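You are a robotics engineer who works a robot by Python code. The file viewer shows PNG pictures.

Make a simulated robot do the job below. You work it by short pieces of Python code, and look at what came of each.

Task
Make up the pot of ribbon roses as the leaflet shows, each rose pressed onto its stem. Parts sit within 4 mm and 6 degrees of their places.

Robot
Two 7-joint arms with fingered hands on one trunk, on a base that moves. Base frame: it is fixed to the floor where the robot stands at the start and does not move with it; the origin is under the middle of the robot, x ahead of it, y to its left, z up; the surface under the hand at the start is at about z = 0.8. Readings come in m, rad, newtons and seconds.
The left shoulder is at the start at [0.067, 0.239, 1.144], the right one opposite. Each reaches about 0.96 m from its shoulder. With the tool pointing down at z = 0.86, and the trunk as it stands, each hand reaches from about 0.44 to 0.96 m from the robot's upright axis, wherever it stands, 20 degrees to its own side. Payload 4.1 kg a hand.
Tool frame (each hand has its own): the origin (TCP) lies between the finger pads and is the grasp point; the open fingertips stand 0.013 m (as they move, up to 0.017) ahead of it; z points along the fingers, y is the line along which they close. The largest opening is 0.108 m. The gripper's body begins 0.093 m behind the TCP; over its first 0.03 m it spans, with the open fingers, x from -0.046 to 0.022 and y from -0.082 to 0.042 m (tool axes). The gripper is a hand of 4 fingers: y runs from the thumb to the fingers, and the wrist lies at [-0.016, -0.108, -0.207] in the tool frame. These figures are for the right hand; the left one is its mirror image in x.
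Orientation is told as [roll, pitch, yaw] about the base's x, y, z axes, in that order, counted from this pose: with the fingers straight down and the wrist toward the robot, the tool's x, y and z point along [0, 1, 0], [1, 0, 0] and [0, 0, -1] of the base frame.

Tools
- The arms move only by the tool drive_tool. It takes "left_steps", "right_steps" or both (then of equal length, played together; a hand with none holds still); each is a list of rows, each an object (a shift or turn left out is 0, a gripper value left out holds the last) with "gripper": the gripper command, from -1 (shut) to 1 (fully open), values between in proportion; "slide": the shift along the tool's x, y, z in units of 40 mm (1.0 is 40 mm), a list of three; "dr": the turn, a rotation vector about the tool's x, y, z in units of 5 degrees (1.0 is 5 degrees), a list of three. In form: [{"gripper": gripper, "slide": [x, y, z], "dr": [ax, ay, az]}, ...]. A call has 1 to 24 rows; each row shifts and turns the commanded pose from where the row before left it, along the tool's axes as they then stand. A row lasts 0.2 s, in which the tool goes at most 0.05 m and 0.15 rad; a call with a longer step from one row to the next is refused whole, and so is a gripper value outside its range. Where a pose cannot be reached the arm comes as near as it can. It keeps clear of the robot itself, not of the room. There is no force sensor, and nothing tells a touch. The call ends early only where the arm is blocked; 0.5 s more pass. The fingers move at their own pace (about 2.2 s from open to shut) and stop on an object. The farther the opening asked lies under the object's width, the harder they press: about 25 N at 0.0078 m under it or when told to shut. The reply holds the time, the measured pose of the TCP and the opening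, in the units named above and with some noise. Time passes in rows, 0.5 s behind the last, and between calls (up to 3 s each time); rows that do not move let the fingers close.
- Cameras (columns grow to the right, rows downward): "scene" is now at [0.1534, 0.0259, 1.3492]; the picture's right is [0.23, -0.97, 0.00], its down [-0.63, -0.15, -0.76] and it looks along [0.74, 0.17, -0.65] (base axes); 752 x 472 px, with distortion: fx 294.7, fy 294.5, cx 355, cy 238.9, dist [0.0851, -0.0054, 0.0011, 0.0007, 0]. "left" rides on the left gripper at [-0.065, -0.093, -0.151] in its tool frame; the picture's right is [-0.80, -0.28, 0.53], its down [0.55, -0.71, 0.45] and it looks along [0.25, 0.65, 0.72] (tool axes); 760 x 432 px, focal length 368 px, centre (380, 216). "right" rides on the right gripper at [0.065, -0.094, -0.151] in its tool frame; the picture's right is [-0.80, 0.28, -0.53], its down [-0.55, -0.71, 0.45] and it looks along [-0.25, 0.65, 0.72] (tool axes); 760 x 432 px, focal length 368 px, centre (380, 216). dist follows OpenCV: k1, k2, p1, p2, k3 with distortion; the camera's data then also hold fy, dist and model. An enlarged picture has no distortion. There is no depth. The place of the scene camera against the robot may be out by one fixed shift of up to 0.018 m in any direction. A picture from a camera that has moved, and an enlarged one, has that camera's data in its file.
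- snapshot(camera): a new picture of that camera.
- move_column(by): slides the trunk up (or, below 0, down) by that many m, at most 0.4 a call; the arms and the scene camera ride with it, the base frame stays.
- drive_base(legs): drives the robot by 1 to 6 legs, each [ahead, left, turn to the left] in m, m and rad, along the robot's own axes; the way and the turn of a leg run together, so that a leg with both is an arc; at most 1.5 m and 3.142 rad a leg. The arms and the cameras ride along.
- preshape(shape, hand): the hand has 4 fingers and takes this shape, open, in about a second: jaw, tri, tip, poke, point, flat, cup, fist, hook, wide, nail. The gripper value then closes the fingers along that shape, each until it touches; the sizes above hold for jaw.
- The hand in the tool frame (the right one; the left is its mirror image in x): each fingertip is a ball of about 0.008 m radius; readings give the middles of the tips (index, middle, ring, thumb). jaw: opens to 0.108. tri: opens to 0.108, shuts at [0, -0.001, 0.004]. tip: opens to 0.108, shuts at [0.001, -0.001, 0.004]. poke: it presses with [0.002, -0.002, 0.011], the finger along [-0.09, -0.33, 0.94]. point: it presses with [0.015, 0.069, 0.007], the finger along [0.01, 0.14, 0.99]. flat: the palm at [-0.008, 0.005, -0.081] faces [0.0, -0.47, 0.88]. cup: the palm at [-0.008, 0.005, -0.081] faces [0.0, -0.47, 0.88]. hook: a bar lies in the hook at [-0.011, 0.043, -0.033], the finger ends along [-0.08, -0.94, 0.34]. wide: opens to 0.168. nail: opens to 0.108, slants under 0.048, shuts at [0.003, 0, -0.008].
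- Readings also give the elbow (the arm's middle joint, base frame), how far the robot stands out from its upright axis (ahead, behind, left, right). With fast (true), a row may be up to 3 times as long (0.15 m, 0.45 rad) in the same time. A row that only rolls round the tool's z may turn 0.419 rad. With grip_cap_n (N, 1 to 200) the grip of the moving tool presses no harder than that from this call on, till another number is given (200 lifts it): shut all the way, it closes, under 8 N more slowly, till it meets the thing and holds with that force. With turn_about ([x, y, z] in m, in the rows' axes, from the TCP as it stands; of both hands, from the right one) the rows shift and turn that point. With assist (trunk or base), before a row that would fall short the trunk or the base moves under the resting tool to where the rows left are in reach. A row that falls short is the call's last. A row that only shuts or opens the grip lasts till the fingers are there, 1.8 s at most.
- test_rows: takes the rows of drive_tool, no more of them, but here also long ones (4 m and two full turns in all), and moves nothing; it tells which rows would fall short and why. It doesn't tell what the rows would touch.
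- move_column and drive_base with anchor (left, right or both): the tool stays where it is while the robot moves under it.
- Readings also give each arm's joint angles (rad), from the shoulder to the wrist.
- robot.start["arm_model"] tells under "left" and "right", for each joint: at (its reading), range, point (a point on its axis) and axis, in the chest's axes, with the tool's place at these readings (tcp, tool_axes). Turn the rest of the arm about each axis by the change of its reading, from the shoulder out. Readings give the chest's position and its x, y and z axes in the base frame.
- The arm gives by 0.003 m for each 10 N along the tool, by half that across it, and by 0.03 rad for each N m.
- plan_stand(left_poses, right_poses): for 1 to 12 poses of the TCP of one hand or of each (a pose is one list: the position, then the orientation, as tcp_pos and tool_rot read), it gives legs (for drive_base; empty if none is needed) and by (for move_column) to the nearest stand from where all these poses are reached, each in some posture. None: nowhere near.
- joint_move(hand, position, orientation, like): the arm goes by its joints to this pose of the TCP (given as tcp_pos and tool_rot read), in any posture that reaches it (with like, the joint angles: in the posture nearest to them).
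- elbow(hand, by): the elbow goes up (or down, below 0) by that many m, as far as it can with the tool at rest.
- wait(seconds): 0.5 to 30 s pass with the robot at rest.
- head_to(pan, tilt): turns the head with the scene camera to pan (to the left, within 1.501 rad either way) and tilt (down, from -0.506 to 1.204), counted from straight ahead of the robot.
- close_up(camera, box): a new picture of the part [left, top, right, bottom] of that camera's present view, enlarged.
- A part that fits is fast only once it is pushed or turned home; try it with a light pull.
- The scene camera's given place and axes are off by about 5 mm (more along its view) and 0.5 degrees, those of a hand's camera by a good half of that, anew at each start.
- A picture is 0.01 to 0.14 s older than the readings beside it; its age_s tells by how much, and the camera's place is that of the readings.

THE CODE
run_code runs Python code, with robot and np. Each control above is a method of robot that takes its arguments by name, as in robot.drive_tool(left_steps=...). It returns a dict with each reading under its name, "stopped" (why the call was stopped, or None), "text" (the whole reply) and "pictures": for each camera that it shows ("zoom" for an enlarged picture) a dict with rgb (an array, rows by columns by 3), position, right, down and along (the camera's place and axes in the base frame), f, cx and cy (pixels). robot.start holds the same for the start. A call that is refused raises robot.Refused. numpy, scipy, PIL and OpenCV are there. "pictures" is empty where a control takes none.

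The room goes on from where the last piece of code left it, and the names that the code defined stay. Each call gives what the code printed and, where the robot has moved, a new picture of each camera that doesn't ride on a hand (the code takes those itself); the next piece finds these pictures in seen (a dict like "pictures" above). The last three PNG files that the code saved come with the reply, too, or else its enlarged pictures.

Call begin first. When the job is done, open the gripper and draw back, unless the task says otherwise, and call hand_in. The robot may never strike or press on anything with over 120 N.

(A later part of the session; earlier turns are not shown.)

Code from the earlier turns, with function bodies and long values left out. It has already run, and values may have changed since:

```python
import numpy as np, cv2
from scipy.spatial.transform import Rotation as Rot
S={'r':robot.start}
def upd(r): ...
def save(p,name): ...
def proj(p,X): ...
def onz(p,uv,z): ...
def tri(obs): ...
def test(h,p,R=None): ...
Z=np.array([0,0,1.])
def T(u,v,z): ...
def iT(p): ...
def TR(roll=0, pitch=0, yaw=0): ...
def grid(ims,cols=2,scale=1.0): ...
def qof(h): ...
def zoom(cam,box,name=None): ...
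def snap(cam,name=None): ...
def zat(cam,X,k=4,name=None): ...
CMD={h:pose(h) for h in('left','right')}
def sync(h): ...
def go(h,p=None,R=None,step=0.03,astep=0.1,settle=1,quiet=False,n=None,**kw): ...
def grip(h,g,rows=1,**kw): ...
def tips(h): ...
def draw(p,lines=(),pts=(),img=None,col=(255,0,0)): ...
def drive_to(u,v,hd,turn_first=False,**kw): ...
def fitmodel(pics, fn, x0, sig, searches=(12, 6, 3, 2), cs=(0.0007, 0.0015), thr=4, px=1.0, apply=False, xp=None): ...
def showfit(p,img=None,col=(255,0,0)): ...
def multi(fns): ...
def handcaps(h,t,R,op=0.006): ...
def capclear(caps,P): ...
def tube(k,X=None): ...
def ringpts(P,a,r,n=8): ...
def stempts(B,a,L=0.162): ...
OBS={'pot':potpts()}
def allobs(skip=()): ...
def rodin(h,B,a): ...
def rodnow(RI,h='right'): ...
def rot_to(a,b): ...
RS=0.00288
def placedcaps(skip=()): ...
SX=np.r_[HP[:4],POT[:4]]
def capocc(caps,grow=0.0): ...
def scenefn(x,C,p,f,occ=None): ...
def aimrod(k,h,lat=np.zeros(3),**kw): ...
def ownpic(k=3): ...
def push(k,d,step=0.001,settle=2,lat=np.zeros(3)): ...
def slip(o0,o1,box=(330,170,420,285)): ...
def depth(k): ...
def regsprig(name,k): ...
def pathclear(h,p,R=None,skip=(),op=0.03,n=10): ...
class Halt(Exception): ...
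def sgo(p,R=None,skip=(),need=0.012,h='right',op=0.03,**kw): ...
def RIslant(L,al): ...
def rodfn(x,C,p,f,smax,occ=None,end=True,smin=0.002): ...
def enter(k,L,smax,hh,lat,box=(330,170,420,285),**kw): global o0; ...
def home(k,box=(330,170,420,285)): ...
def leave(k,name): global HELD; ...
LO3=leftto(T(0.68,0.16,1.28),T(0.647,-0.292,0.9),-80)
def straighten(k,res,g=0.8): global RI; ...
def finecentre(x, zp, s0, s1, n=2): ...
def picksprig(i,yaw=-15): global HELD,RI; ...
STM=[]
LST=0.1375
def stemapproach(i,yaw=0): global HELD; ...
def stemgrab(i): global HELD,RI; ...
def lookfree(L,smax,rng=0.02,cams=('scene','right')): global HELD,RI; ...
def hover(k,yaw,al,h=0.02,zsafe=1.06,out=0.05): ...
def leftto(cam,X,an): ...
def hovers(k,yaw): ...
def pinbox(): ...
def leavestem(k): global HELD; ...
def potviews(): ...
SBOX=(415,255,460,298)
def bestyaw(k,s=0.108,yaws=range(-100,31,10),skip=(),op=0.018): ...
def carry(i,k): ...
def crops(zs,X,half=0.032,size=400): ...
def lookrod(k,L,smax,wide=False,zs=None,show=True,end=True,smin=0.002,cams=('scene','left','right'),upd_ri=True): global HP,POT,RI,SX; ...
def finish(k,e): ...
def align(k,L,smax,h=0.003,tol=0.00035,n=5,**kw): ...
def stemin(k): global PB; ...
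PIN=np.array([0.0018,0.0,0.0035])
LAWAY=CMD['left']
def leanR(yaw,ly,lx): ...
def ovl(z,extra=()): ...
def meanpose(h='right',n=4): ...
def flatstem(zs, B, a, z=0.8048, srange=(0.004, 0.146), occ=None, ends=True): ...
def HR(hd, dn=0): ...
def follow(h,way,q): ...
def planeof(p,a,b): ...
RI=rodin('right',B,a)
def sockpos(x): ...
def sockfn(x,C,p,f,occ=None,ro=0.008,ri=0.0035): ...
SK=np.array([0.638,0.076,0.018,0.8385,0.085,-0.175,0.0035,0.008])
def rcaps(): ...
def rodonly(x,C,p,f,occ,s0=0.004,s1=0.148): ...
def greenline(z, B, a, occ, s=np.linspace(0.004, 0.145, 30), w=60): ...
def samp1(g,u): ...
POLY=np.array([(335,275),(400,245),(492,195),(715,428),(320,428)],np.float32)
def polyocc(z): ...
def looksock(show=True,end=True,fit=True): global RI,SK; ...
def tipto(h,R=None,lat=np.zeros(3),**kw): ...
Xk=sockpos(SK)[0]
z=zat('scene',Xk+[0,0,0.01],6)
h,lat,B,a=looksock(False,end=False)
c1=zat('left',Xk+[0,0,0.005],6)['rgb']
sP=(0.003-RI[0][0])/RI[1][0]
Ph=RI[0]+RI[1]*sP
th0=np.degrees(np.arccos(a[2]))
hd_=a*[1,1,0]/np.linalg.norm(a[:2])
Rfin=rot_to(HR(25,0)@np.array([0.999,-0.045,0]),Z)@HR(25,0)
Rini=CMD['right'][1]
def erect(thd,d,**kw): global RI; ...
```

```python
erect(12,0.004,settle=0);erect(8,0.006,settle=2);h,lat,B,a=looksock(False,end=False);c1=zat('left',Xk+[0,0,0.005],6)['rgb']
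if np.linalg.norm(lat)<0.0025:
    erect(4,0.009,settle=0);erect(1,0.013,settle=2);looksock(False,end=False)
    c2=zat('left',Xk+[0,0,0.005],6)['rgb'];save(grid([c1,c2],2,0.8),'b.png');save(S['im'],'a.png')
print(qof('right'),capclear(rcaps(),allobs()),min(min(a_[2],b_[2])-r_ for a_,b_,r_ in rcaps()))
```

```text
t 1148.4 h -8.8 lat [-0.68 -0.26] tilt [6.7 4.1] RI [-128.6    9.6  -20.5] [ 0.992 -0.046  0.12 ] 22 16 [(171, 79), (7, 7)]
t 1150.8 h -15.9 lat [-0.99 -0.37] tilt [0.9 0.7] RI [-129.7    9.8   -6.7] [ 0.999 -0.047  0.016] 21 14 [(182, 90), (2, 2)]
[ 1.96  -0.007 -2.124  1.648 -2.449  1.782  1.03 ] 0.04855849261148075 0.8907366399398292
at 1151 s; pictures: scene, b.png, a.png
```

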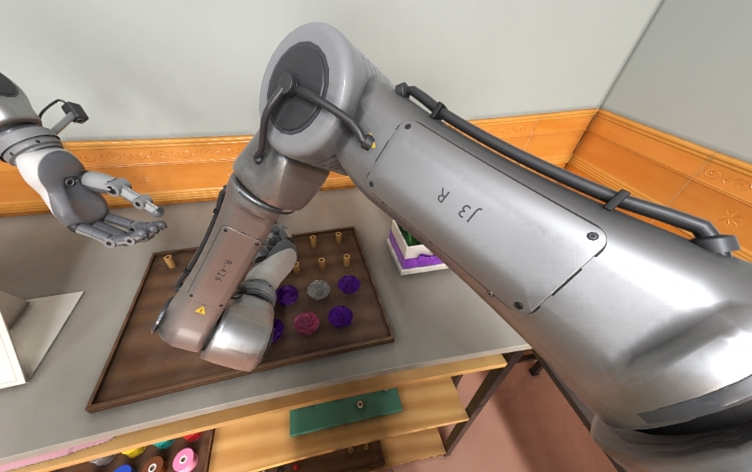

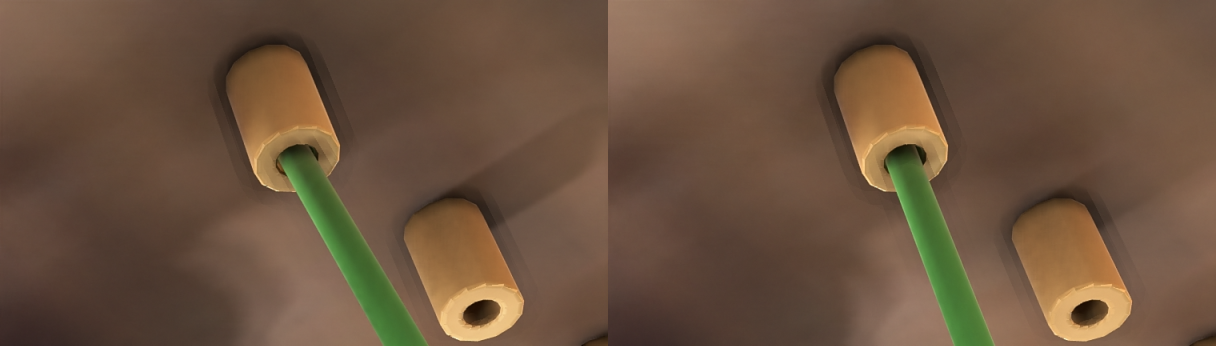

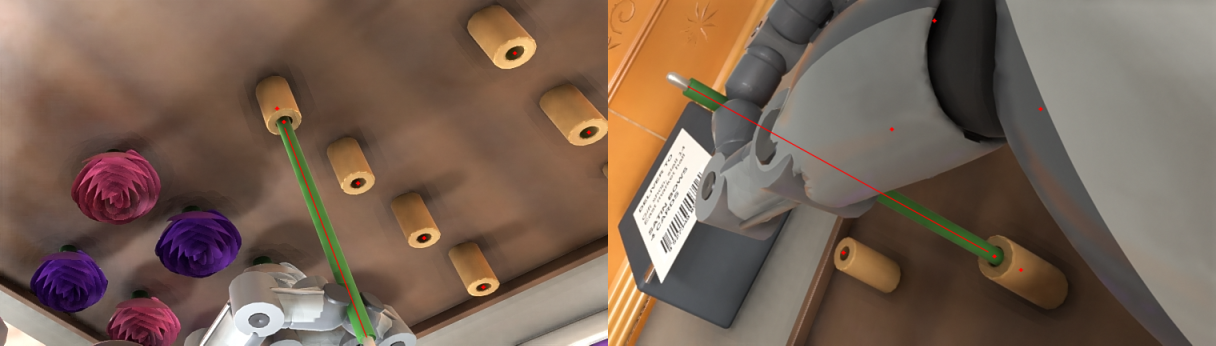

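```python
erect(0,0.022,settle=2)
grip('right',-0.6,rows=2);HELD=[]
p,R=CMD['right'];go('right',p-R[:,2]*0.04,step=0.01,settle=1)
OBS['stem']=stempts(np.r_[Xk[:2],0.808],Z,0.158)
save(zat('left',Xk+[0,0,0.06],2),'a.png')
sgo(CMD['right'][0]+[0,0,0.08],need=0.01,op=0.02,step=0.02)
snap('right','b.png');
import inspect
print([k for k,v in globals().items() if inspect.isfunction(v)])
```

```text
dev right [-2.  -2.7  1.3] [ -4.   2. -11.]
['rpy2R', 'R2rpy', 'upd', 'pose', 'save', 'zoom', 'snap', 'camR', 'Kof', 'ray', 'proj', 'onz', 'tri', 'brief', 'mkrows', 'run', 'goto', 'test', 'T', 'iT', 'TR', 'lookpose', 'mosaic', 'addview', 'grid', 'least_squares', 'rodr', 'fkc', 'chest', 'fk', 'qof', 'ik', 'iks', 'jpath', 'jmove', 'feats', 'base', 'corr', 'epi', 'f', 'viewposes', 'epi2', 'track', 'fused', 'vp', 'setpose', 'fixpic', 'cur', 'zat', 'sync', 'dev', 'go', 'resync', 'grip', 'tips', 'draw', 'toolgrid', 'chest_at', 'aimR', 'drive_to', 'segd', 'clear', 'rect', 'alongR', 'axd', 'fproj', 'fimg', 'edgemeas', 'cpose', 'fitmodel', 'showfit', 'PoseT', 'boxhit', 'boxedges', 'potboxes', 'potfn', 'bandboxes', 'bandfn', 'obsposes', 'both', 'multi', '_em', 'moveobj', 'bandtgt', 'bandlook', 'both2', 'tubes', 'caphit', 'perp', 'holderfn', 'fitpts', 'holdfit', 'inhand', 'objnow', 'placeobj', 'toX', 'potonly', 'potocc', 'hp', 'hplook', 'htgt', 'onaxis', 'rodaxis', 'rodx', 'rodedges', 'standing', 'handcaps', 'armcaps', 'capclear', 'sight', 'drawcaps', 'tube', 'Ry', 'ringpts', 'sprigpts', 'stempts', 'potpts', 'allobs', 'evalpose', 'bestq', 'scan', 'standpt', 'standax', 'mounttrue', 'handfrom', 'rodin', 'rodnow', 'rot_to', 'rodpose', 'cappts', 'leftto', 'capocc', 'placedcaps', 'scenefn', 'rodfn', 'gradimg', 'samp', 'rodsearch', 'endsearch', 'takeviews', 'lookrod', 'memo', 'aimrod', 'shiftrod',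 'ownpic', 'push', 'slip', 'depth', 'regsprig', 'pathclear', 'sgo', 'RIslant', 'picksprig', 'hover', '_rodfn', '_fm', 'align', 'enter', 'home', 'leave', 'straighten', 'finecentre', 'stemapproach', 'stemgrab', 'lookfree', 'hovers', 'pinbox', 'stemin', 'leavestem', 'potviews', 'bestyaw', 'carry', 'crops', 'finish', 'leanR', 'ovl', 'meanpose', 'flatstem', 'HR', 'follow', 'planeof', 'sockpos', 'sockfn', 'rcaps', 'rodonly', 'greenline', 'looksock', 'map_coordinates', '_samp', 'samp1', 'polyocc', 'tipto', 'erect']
at 1156 s; pictures: scene, a.png, b.png
```

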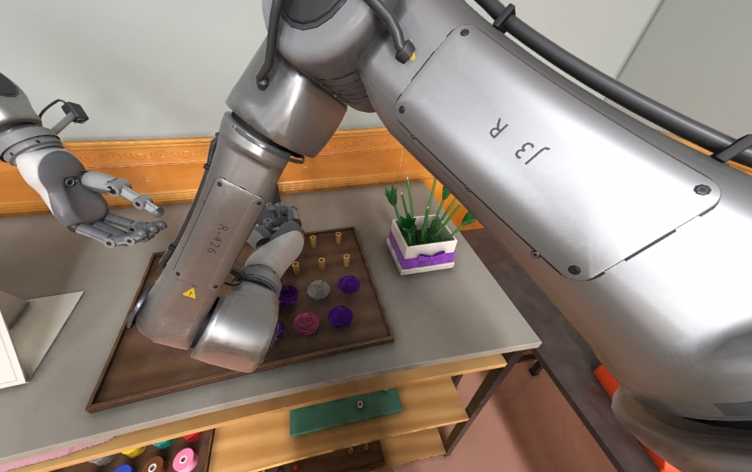

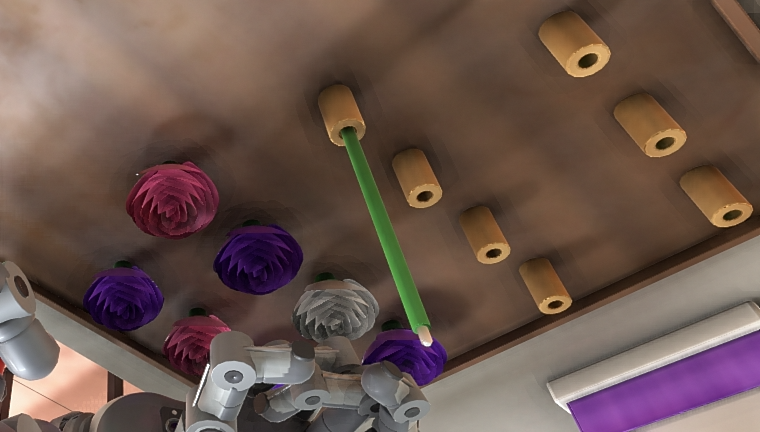

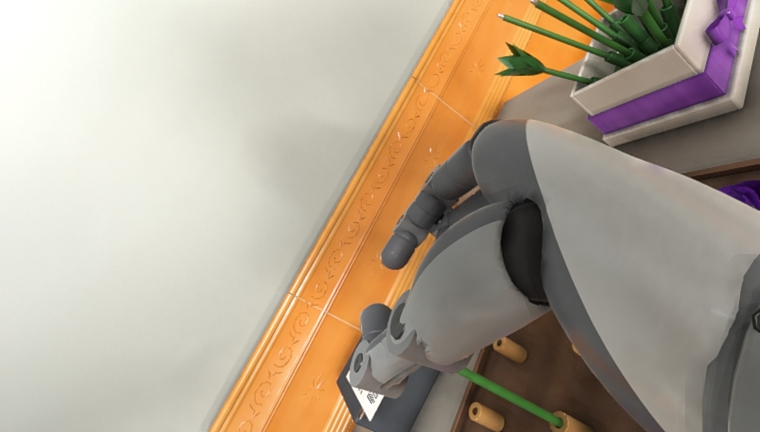

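```python
ZR1=zat('left',T(0.56,0.04,0.83),5,'a.png');ZR2=zat('left',T(0.53,-0.01,0.83),2.6,'b.png')
```

```text
at 1156 s; pictures: a.png, b.png
```

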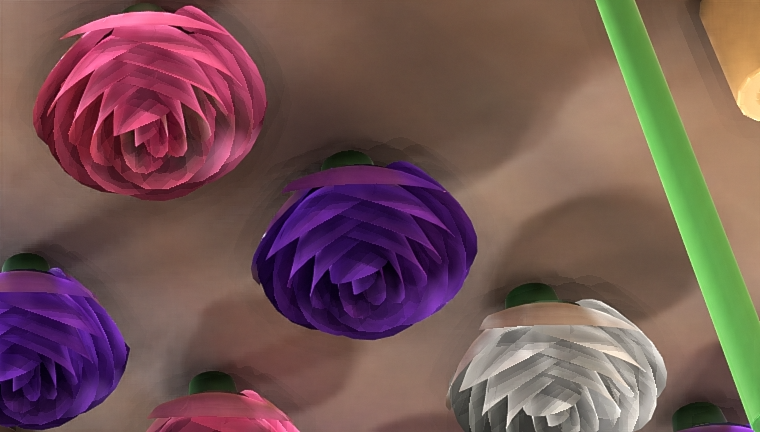

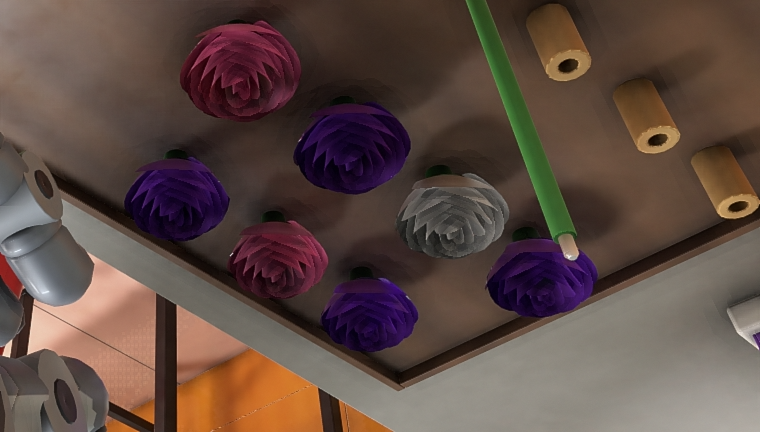

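```python
sgo(CMD['left'][0]+T(0,0.04,0.12),h='left',need=0.03,settle=0);sgo(*LAWAY,h='left',need=0.03,settle=0)
sgo(T(0.60,0.02,1.07),HR(25,40),need=0.02,settle=0)
r=upd(robot.move_column(by=0.1));upd(robot.wait(seconds=0.5));sync('left');sync('right');print(r['chest position'])
sgo(T(0.62,0.02,1.12),TR(0,0,-40),need=0.02,settle=0);sgo(T(0.63,0.05,1.09),TR(0,0,-10),need=0.02)
upd(robot.preshape(shape='tip',hand='right'));grip('right',-0.6,rows=2);print(qof('right'),S['r']['chest position'],PIN,type(STM))
Xk=sockpos(SK)[0];x7=np.r_[iT(Xk)[:2],0,0,0.00287]
if isinstance(STM,dict): STM[7]=x7
else: STM=list(STM)+[x7]
print(len(STM));OBS['stem7']=OBS.pop('stem')
```

```text
dev right [-3.5 -1.8  1.8] [-1. -3. -3.]
[0.0005, 0.0052, 1.2395]
[ 2.08   0.524 -1.874  1.531 -1.655  1.101 -1.485] [0.0008, 0.0043, 1.2388] [0.0018 0.     0.0035] <class 'list'>
8
at 1172 s; pictures: scene
```

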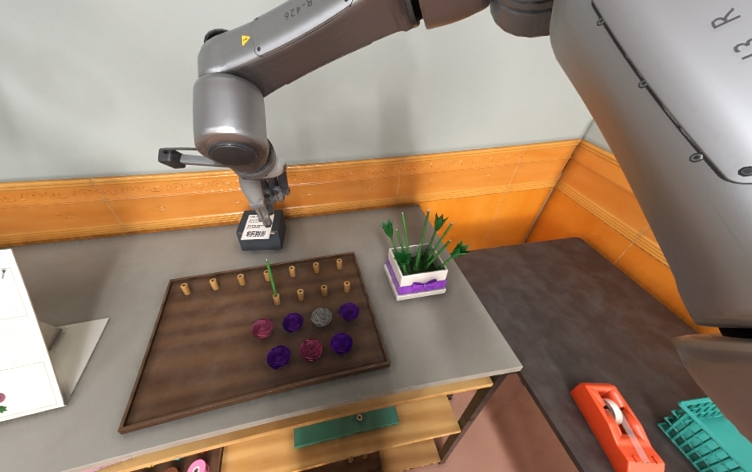

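```python
r=upd(robot.elbow(hand='right',by=-0.08));sync('right');print(qof('right'),r['right_elbow'])
stemapproach(7,-5)
```

```text
[ 1.819  0.564 -1.496  1.543 -1.904  1.4   -1.548] [0.4981, -0.1655, 1.377]
[637.6605  76.1422   2.7465  -0.149 ] [('right', 40, 39, 0.08), ('scene', 40, 40, 0.13)]
hand-CMD [-0.1152 -1.9356 -0.1166]
off 0.62 mm m.n 0.82 [('right', 20, 20, 0.82)]
off 0.23 mm m.n 0.82 [('right', 20, 20, 0.8)]
at 1178 s; pictures: scene, a.png, b.png
```

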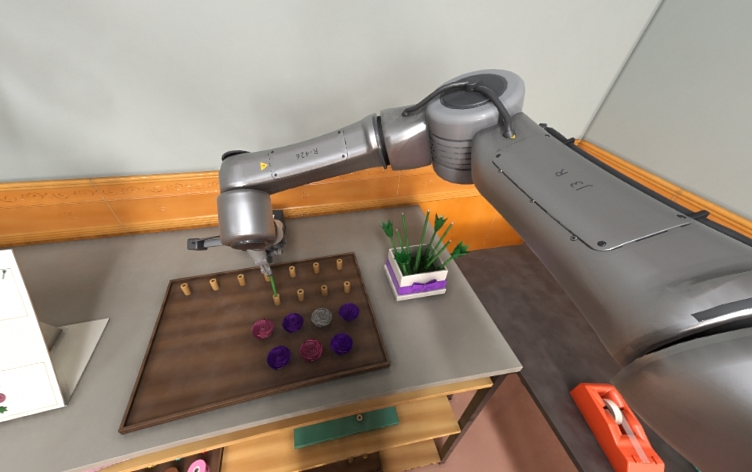

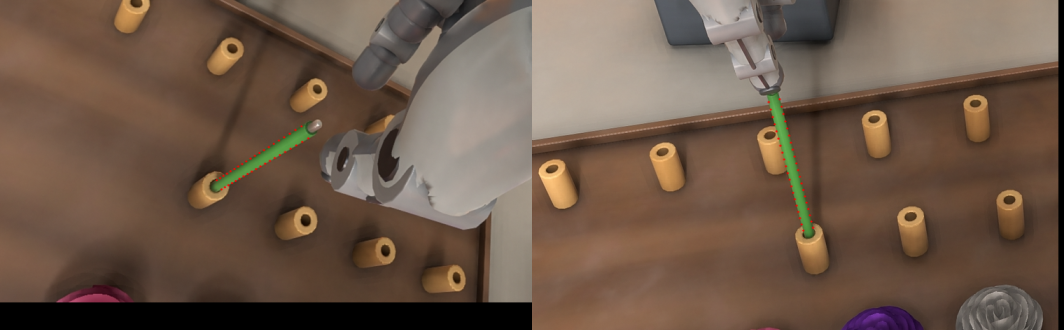

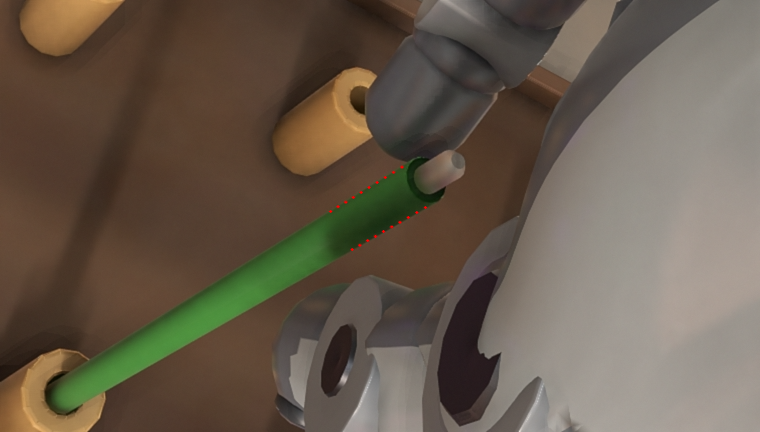

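```python
zs=[zat('scene',T(0.647,-0.2925,0.88),6)]
z=zs[0];z['cs']=(0.0015,0.003)
o1=capocc(placedcaps(),0.001)
sx,info=fitmodel(zs,multi(lambda x,C,p,f:scenefn(x,C,p,f,o1)),SX,[.003,.003,.0003,.02]*2,searches=(14,6,3));print((SX*1000).round(1),(sx*1000).round(1),info)
save(showfit(z),'a.png')
LC=T(0.68,0.16,1.28)
for k in('roses','box'): pass
print(bestyaw(0,s=0.135))
print(test('left',*LO3).split('\n')[0],iT(LO3[0]))
```

```text
[ 646.8 -292.4  840.7   22.5  648.1 -291.7  800.5    5. ] [ 645.5 -291.8  840.7   10.1  646.6 -291.4  800.6    8.3] [('scene', 99, 82, 0.21)]
yaws [(0, np.float64(0.75), 49, 74), (-10, np.float64(0.73), 47, 73), (-20, np.float64(0.73), 46, 73)]
0
left hand would fall short: row 7, 8 (row 7: the arm would meet the other arm; short by 0.026 m and 0.0 rad; the last pose is in reach with the trunk moved by 0.1 m; with assist the robot looks for a place from which the rows are in reach) [0.5865 0.0689 1.1429]
at 1178 s; pictures: scene, a.png
```

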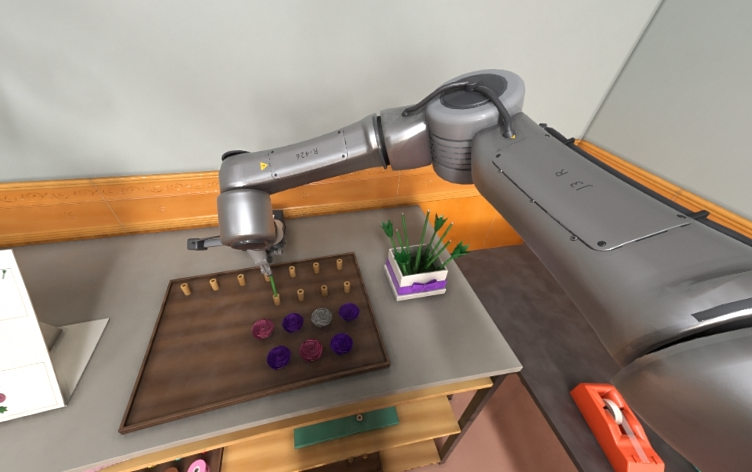

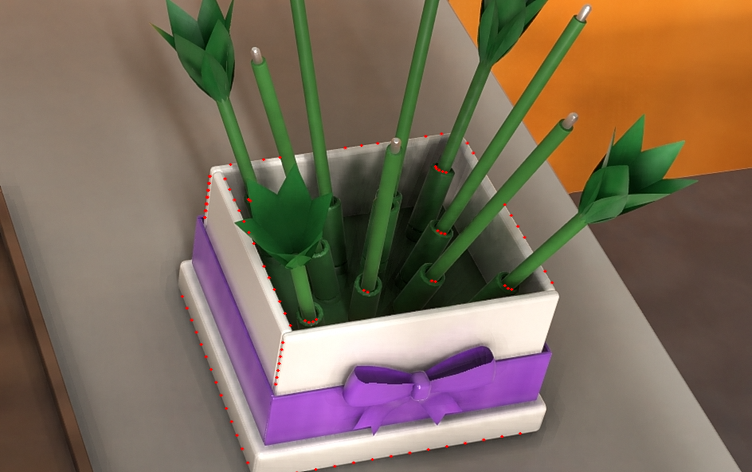

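```python
go('right',CMD['right'][0]+[0,0,0.12],step=0.02)
drive_to(-0.001,-0.09,0);upd(robot.head_to(pan=-0.1,tilt=0.72));print(iT(CMD['left'][0]))
z=zat('scene',T(0.647,-0.2925,0.88),6);z['cs']=(0.0015,0.003)
sx,info=fitmodel([z],multi(lambda x,C,p,f:scenefn(x,C,p,f,o1)),SX,[.003,.003,.0003,.02]*2,searches=(14,6,3));print((sx*1000).round(1),info)
save(showfit(z),'c.png')
print(bestyaw(0,s=0.135))
stemapproach(7,-15);print(qof('right'))
```

```text
base [-0.004  -0.0902 -0.1719] None
[0.5251 0.2677 1.3663]
[ 646.2 -292.2  840.7   14.4  647.2 -291.7  800.5    6.7] [('scene', 104, 97, 0.15)]
yaws [(10, np.float64(0.74), 48, 71), (-20, np.float64(0.73), 46, 69), (0, np.float64(0.72), 49, 70)]
10
[638.0084  76.4983   3.2492  -0.031 ] [('right', 40, 38, 0.15), ('scene', 40, 40, 0.22)]
hand-CMD [-2.0356  1.5274  1.121 ]
off 0.17 mm m.n 0.83 [('right', 20, 20, 0.36)]
[ 1.705  0.133 -1.604  1.133 -2.011  1.33  -1.414]
at 1188 s; pictures: scene, c.png, a.png, b.png
```

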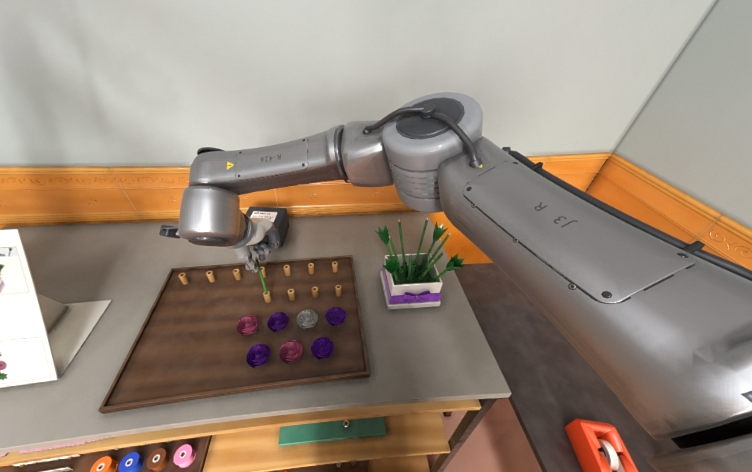

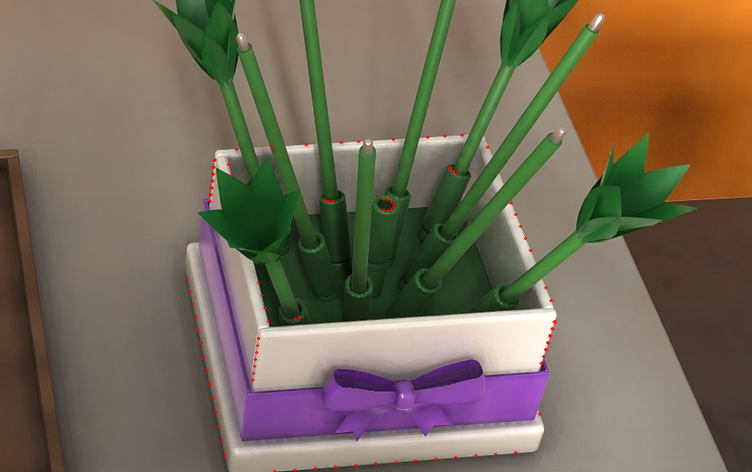

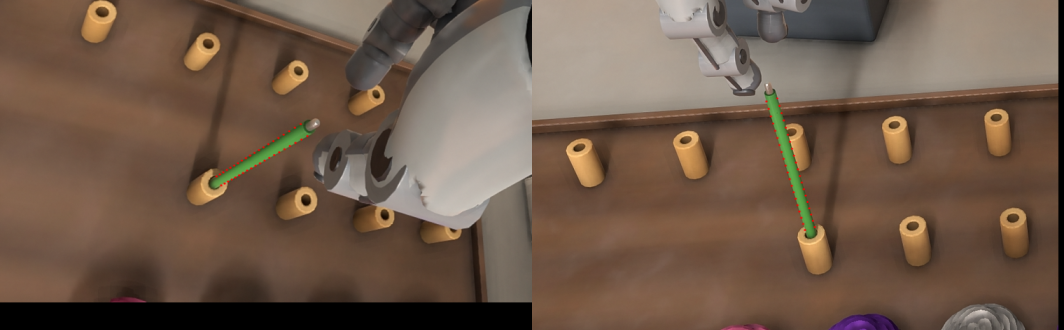

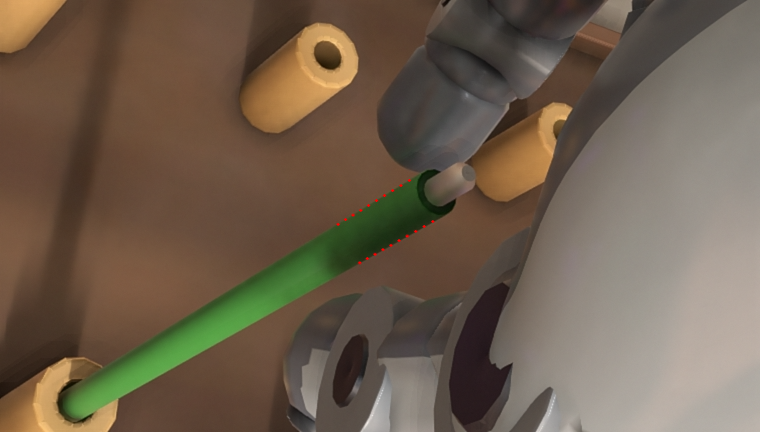

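```python
grip('right',-0.8,rows=1,grip_cap_n=5)
r=grip('right',-1,rows=6,grip_cap_n=5);print(r['right_opening'],tips('right')[[0,3]].tolist())
go('right',CMD['right'][0]+[0,0,0.008],step=0.004,settle=1)
os_=[ownpic()]
for i in range(2): upd(robot.wait(seconds=2));os_.append(ownpic());print(slip(os_[0],os_[-1],SBOX),tips('right')[[0,3]].tolist())
save(grid([o['rgb'][120:400,220:600] for o in os_],3),'a.png');print(SBOX)
```

```text
0.0049 [[2.2, 8.7, 4.5], [0.9, -9.2, 3.2]]
(0, 0, 0.98) [[2.2, 8.7, 4.5], [0.9, -9.2, 3.2]]
(0, 0, 0.98) [[2.2, 8.7, 4.5], [0.9, -9.2, 3.2]]
(415, 255, 460, 298)
at 1197 s; pictures: scene, a.png
```

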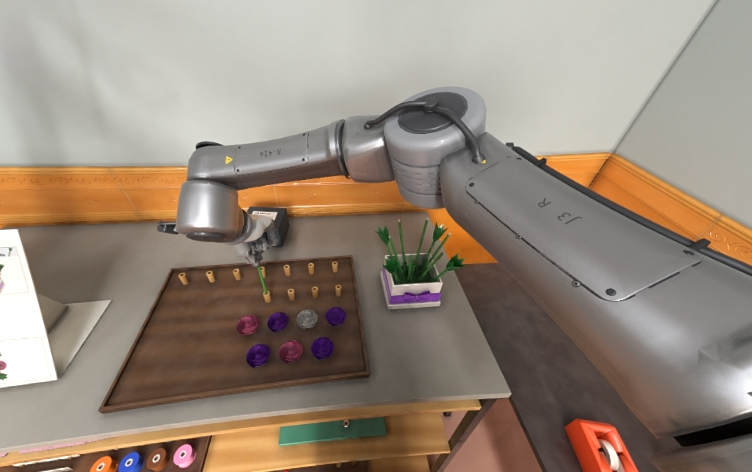

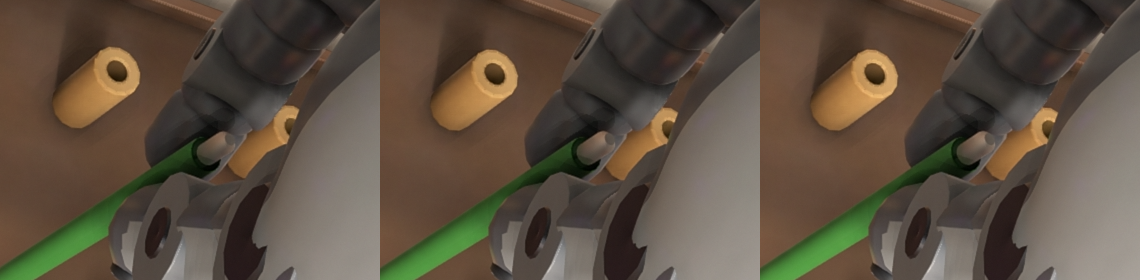

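```python
oref=os_[-1];SB2=(405,250,462,296)
go('right',CMD['right'][0]+[0,0,0.042],step=0.007,settle=2)
del OBS['stem7'];RI=RIslant(LST,0);HELD=[(RI[0],RI[0]+RI[1]*0.13,0.006)]
lookfree(LST,0.11);oa=ownpic()
hovers(0,-5)
go('left',*LO3,settle=3)
res=lookrod(0,LST,0.1,True);ob=ownpic();print(slip(oref,oa,SB2),slip(oref,ob,SB2))
save(grid([o['rgb'][120:400,220:600] for o in(oref,oa,ob)],3),'b.png')
```

```text
in hand [  2.9  -5.  137.2] [ 0.0064  0.0359 -0.9993] [('scene', 59, 58, 0.19), ('right', 58, 57, 0.13)]
[ 1.58   1.168 -1.478  1.847 -2.028  1.126 -1.876]
h 18.78 lat [-1.3  -0.02  0.  ] |1.30| ang 0.37 [(156, 132), (133, 77), (149, 112)] H [ 646.8 -292.5  840.4   17.7]
(0, -2, 0.89) (-2, -4, 0.74)
at 1210 s; pictures: scene, a.png, b.png
```

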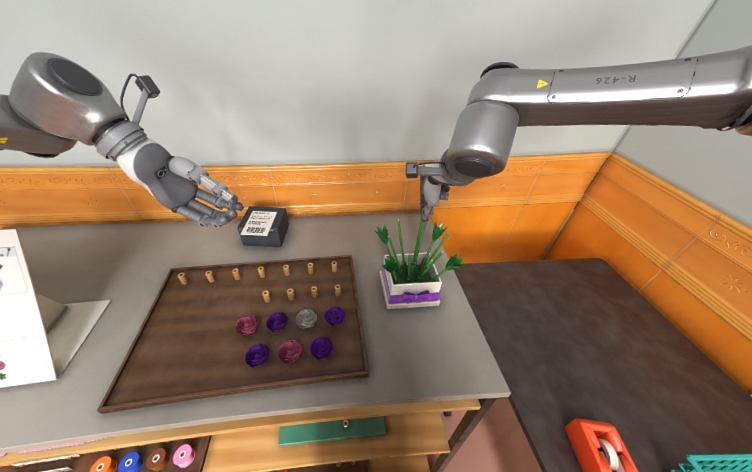

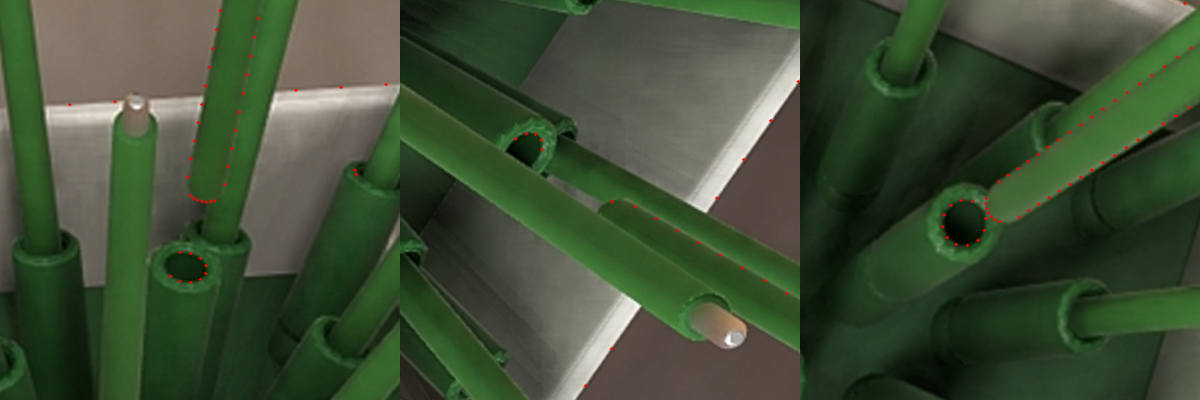

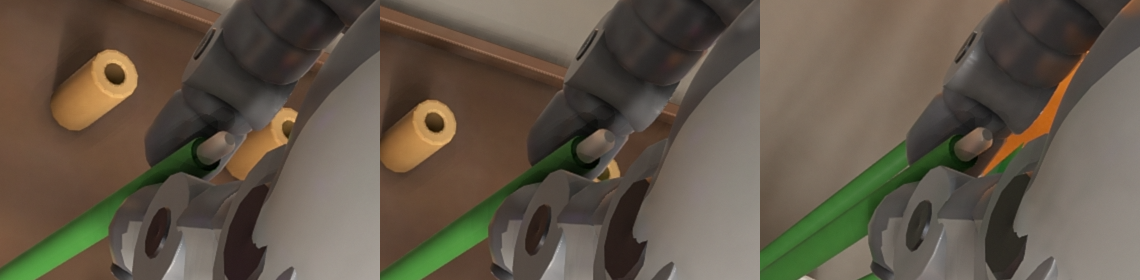

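```python
aimrod(0,0.006,settle=2);hh,lat,B,a=lookrod(0,LST,0.1,show=False)
aimrod(0,0.0015,settle=2,step=0.002);hh,lat,B,a=lookrod(0,LST,0.1,show=False);cr=[S['crop']]
if np.linalg.norm(lat)>0.0008: hh,lat=align(0,LST,0.1,h=0.0015,n=2,tol=0.0008,show=False);cr=[S['crop']]
o0=ownpic();print(slip(oref,o0,SB2));PB=SB2
if np.linalg.norm(lat)<0.0009:
    dv=push(0,hh+0.0025,step=0.002,lat=-lat*0.7);sl=slip(o0,ownpic(),PB);print(depth(0),dv,sl)
    res=lookrod(0,LST,0.1,end=False,smin=0.006,upd_ri=False,show=False);cr.append(S['crop'])
    if np.linalg.norm(res[1])<0.0011 and np.hypot(*sl[:2])<6:
        dv=push(0,0.005,step=0.002);sl=slip(o0,ownpic(),PB);print(depth(0),dv,sl)
        if np.hypot(*sl[:2])<8:
            dv=push(0,0.010,step=0.003);sl=slip(o0,ownpic(),PB);print(depth(0),dv,sl)
        res=lookrod(0,LST,0.1,end=False,smin=0.02,upd_ri=False,show=False);cr.append(S['crop'])
save(cv2.resize(np.vstack(cr),None,fx=0.8,fy=0.8),'a.png')
```

```text
h 5.73 lat [-1.24 -0.03  0.  ] |1.24| ang 0.53 [(153, 128), (128, 78), (148, 108)] H [ 646.8 -292.3  840.4   10.4]
h 1.14 lat [ 1.81 -1.13  0.  ] |2.13| ang 0.80 [(144, 122), (128, 78), (139, 96)] H [ 646.6 -292.4  840.5    9.8]
h 1.60 lat [-0.29  0.4   0.  ] |0.49| ang 0.51 [(141, 122), (124, 71), (142, 101)] H [ 646.6 -292.4  840.5    9.8]
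(51, 70, 0.73)
-2.5 -0.0 (0, 0, 0.99)
h -2.51 lat [ 0.07 -0.5   0.  ] |0.51| ang 0.40 [(136, 115), (123, 71), (133, 99)] H [ 646.6 -292.4  840.5    9.8]
-7.5 -0.3 (0, 0, 0.99)
-17.5 0.1 (0, 0, 0.98)
h -17.78 lat [ 0.67 -0.35  0.  ] |0.75| ang 0.54 [(161, 140), (137, 84), (168, 124)] H [ 645.7 -291.6  840.8   -0.6]
at 1218 s; pictures: scene, a.png
```

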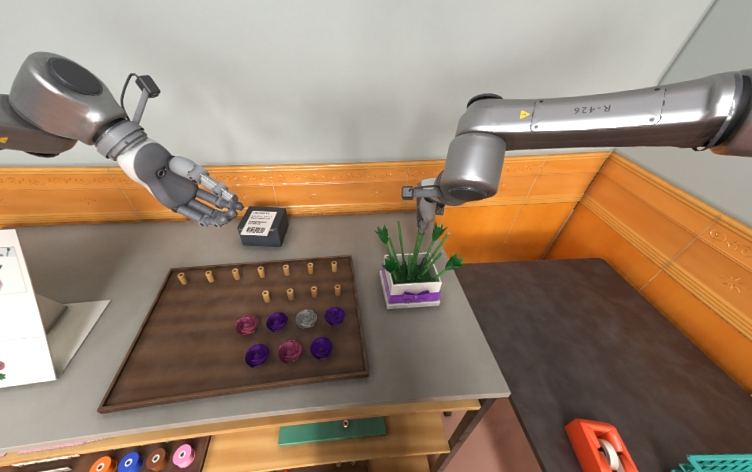

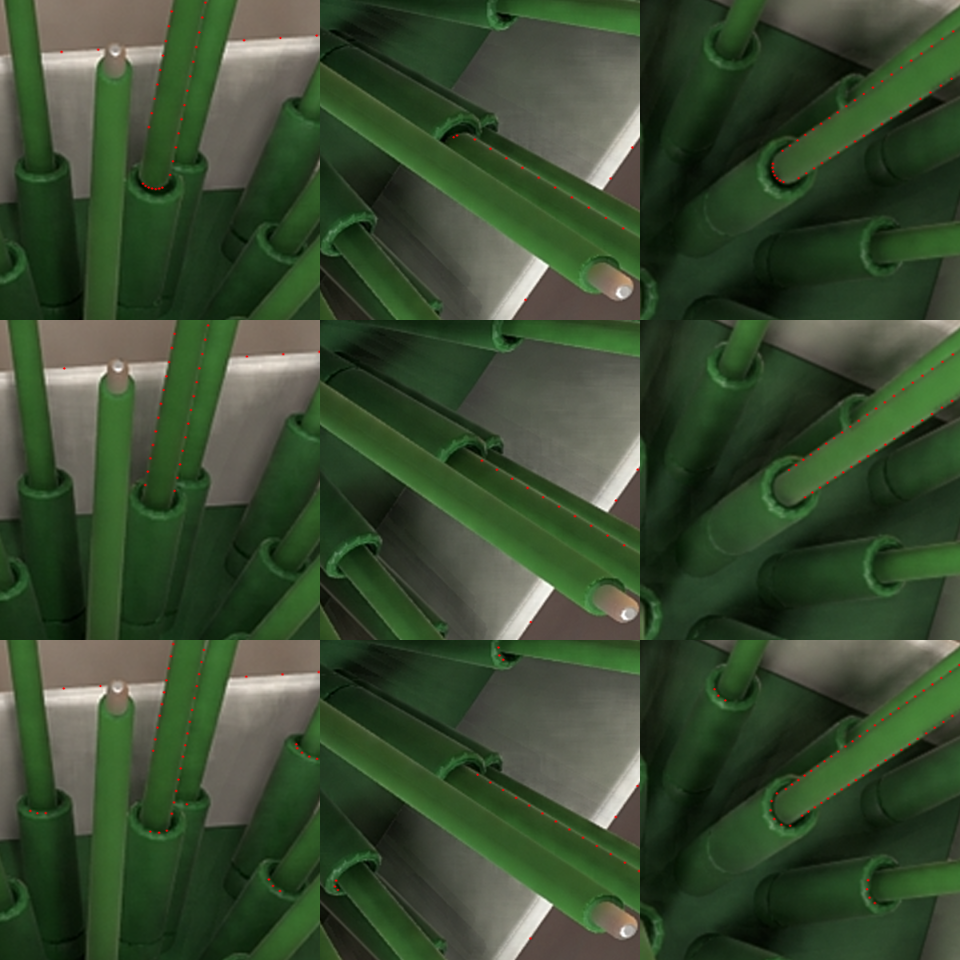

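```python
for tgt in(-25,-29,-31):
    dv=push(0,(depth(0)-tgt)/1000,step=0.002);sl=slip(o0,ownpic(),PB);print(depth(0),dv,sl,end=' | ')
    if dv>2.5: break
leavestem(0);potviews()
```

```text
-25.0 0.3 (0, 0, 0.98) | -29.0 0.8 (-1, 0, 0.97) | -31.0 -0.0 (0, -1, 0.97) | dev right [-2.5 -1.4  1.4] [ 1. -2.  0.]
at 1227 s; pictures: scene, c.png
```

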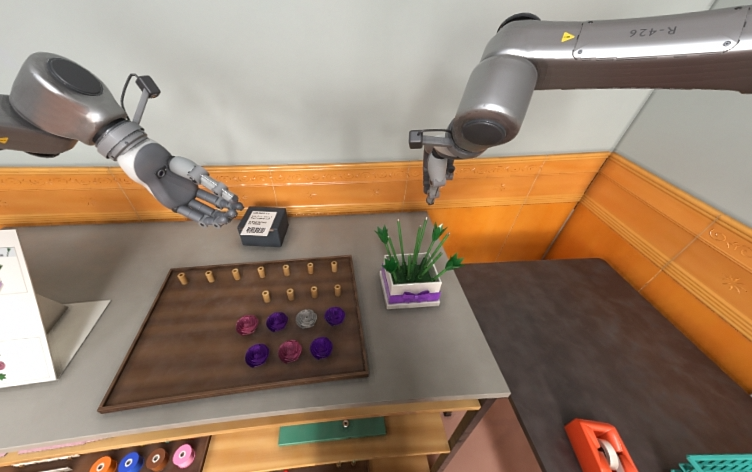

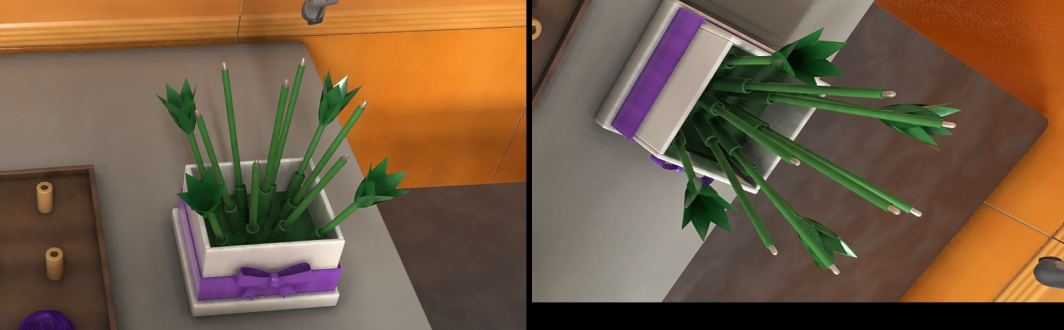

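```python
Xc=T(0.647,-0.2925,0.95)
zs=[zat('scene',Xc,4.2),zat('left',Xc,2.8),zat('right',Xc,1.5)]
for z in zs: z['cs']=(0.0012,0.002)
o1=capocc(handcaps('right',*CMD['right'],0.02)+placedcaps(),0.001)
SX,info=fitmodel(zs,multi(lambda x,C,p,f:scenefn(x,C,p,f,o1)),SX,[.003,.003,.0003,.02]*2,searches=(10,4),apply=True);HP=np.r_[SX[:4],0,0];print(SX*1000,info)
for z,n in zip(zs,'abc'): save(draw(z,[],[tube(k)[0]+tube(k)[1]*s for k in range(7) for s in(0.12,0.128)]),n+'.png')
```

```text
[ 646.2482 -291.5126  840.7731    1.5496  647.2856 -291.5936  800.6487    3.1449] [('scene', 101, 77, 0.24), ('left', 93, 79, 0.23), ('right', 88, 51, 0.23)]
at 1227 s; pictures: a.png, b.png, c.png
```

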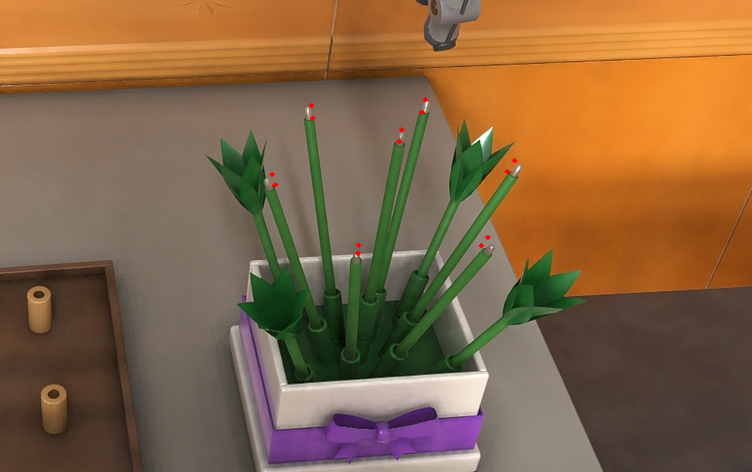

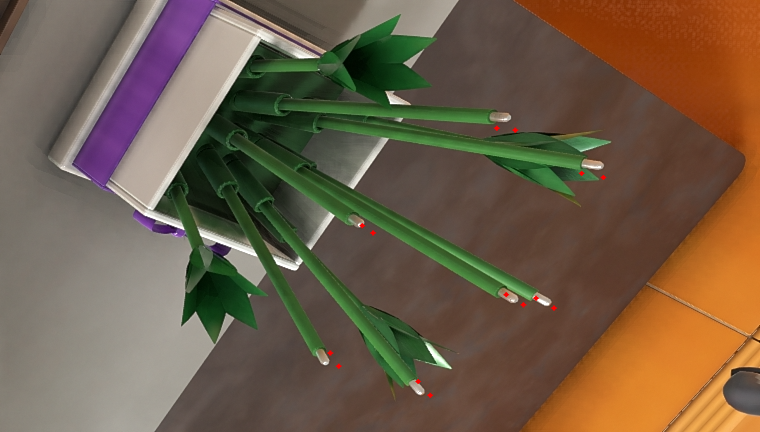

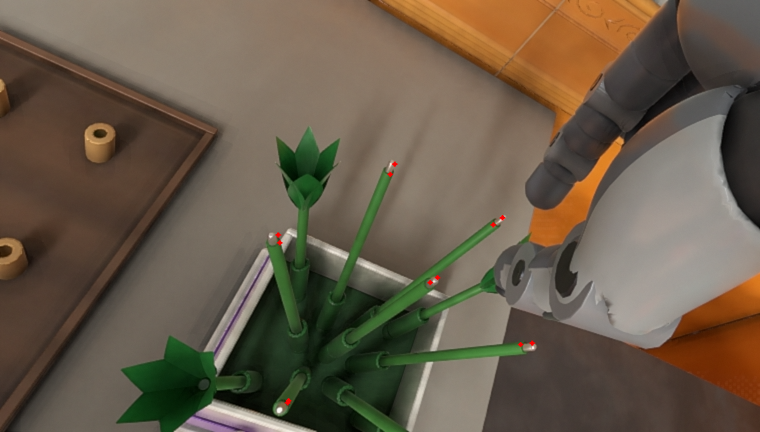

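```python
s,l,r_=zs
tp={0:[(s,(401,135)),(l,(548,302)),(r_,(436,279))],1:[(s,(265,179)),(l,(361,223)),(r_,(271,234))],2:[(s,(308,108)),(l,(508,117)),(r_,(391,163))],3:[(s,(426,103)),(l,(601,165)),(r_,(503,218))],4:[(s,(517,168)),(l,(516,299)),(r_,(534,348))],5:[(s,(492,247)),(l,(420,391))],6:[(s,(357,253)),(l,(325,361)),(r_,(280,410))]}
for k,o in tp.items():
    X,e=tri(o);M_,a=tube(k);d=X-M_;print(k,(iT(X)*1000).round(1),'s %.1f'%(d@a*1000),'lat',(iT(d-a*(d@a))*1000).round(1),e)
zz=[zat('scene',T(0.53,-0.02,0.83),4,'a.png'),zat('left',T(0.53,-0.02,0.83),2.2,'b.png')]
```

```text
0 [ 647.7 -292.7 1027.9] s 128.2 lat [ 1.4 -1.2  0. ] [4.06, 6.53, 2.61]
1 [ 647.3 -221.8  997.2] s 124.6 lat [ 1.2  4.1 -1.3] [0.44, 0.2, 0.44]
2 [ 707.1 -257.   996.9] s 124.4 lat [ 4.1  1.7 -1.3] [0.61, 0.26, 0.53]
3 [ 708.  -327.4  995.9] s 123.9 lat [ 5.1 -3.2 -1.8] [0.2, 0.26, 0.36]
4 [ 645.7 -361.1  991.5] s 119.2 lat [-0.7 -5.6 -1.7] [4.07, 7.74, 4.09]
5 [ 587.1 -327.6  995.6] s 123.0 lat [-2.8 -3.4 -1.3] [0.44, 0.44]
6 [ 586.9 -257.4  996.6] s 123.7 lat [-2.7  1.5 -0.9] [1.0, 0.78, 0.61]
at 1227 s; pictures: a.png, b.png
```

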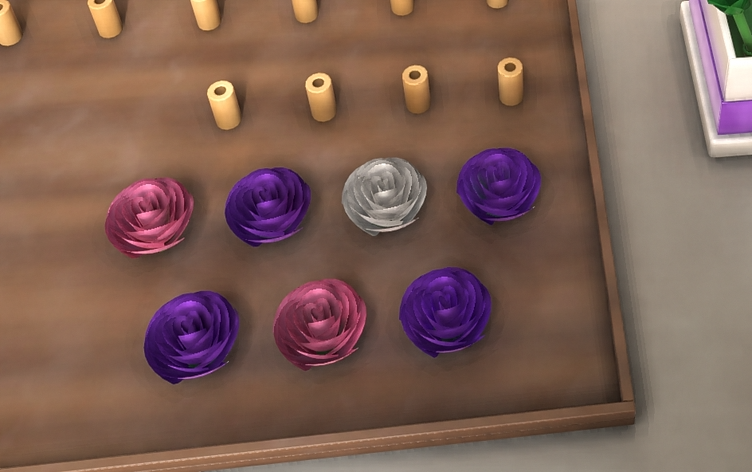

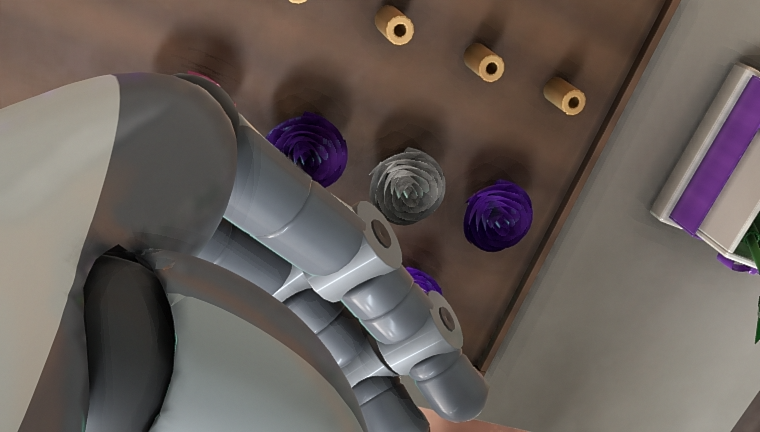

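```python
for k,o in {0:[(s,(401,135)),(l,(516,299)),(r_,(436,279))],4:[(s,(517,168)),(l,(548,302)),(r_,(534,348))]}.items():
    X,e=tri(o);M_,a=tube(k);d=X-M_;print(k,(iT(X)*1000).round(1),'s %.1f'%(d@a*1000),'lat',(iT(d-a*(d@a))*1000).round(1),e)
X,e=tri([(ZR2,(450,238)),(zz[0],(384,186)),(zz[1],(404,187))]);print('grey bud',iT(X),e)
print('calyx near rim',iT(onz(ZR1,(529,283),0.8075)),iT(onz(ZR1,(507,296),0.8075)),iT(onz(ZR1,(555,293),0.8075)))
Xg=X.copy()
def rings(c,prof): return [ringpts(np.r_[c[:2],z],Z,r,24)[list(range(24))+[0]] for z,r in prof]
prof=[(0.8075,0.006),(0.82,0.006),(0.825,0.024),(0.835,0.024)]
z1=zat('scene',Xg,6);z2=zat('left',Xg,6)
save(draw(ZR2,rings(Xg,prof)),'a.png');save(draw(z1,rings(Xg,prof)),'b.png');save(draw(z2,rings(Xg,prof)),'c.png')
```

```text
0 [ 646.9 -292.  1023.7] s 124.0 lat [ 0.6 -0.5  0. ] [0.15, 0.2, 0.3]
4 [ 646.9 -361.9  995.9] s 123.6 lat [ 0.6 -5.  -1.5] [0.85, 0.18, 0.92]
grey bud [ 0.5546 -0.0245  0.8456] [3.28, 2.61, 4.54]
calyx near rim [ 0.5572 -0.0227  0.8075] [ 0.5509 -0.0226  0.8075] [ 0.5592 -0.03    0.8075]
at 1227 s; pictures: a.png, b.png, c.png
```

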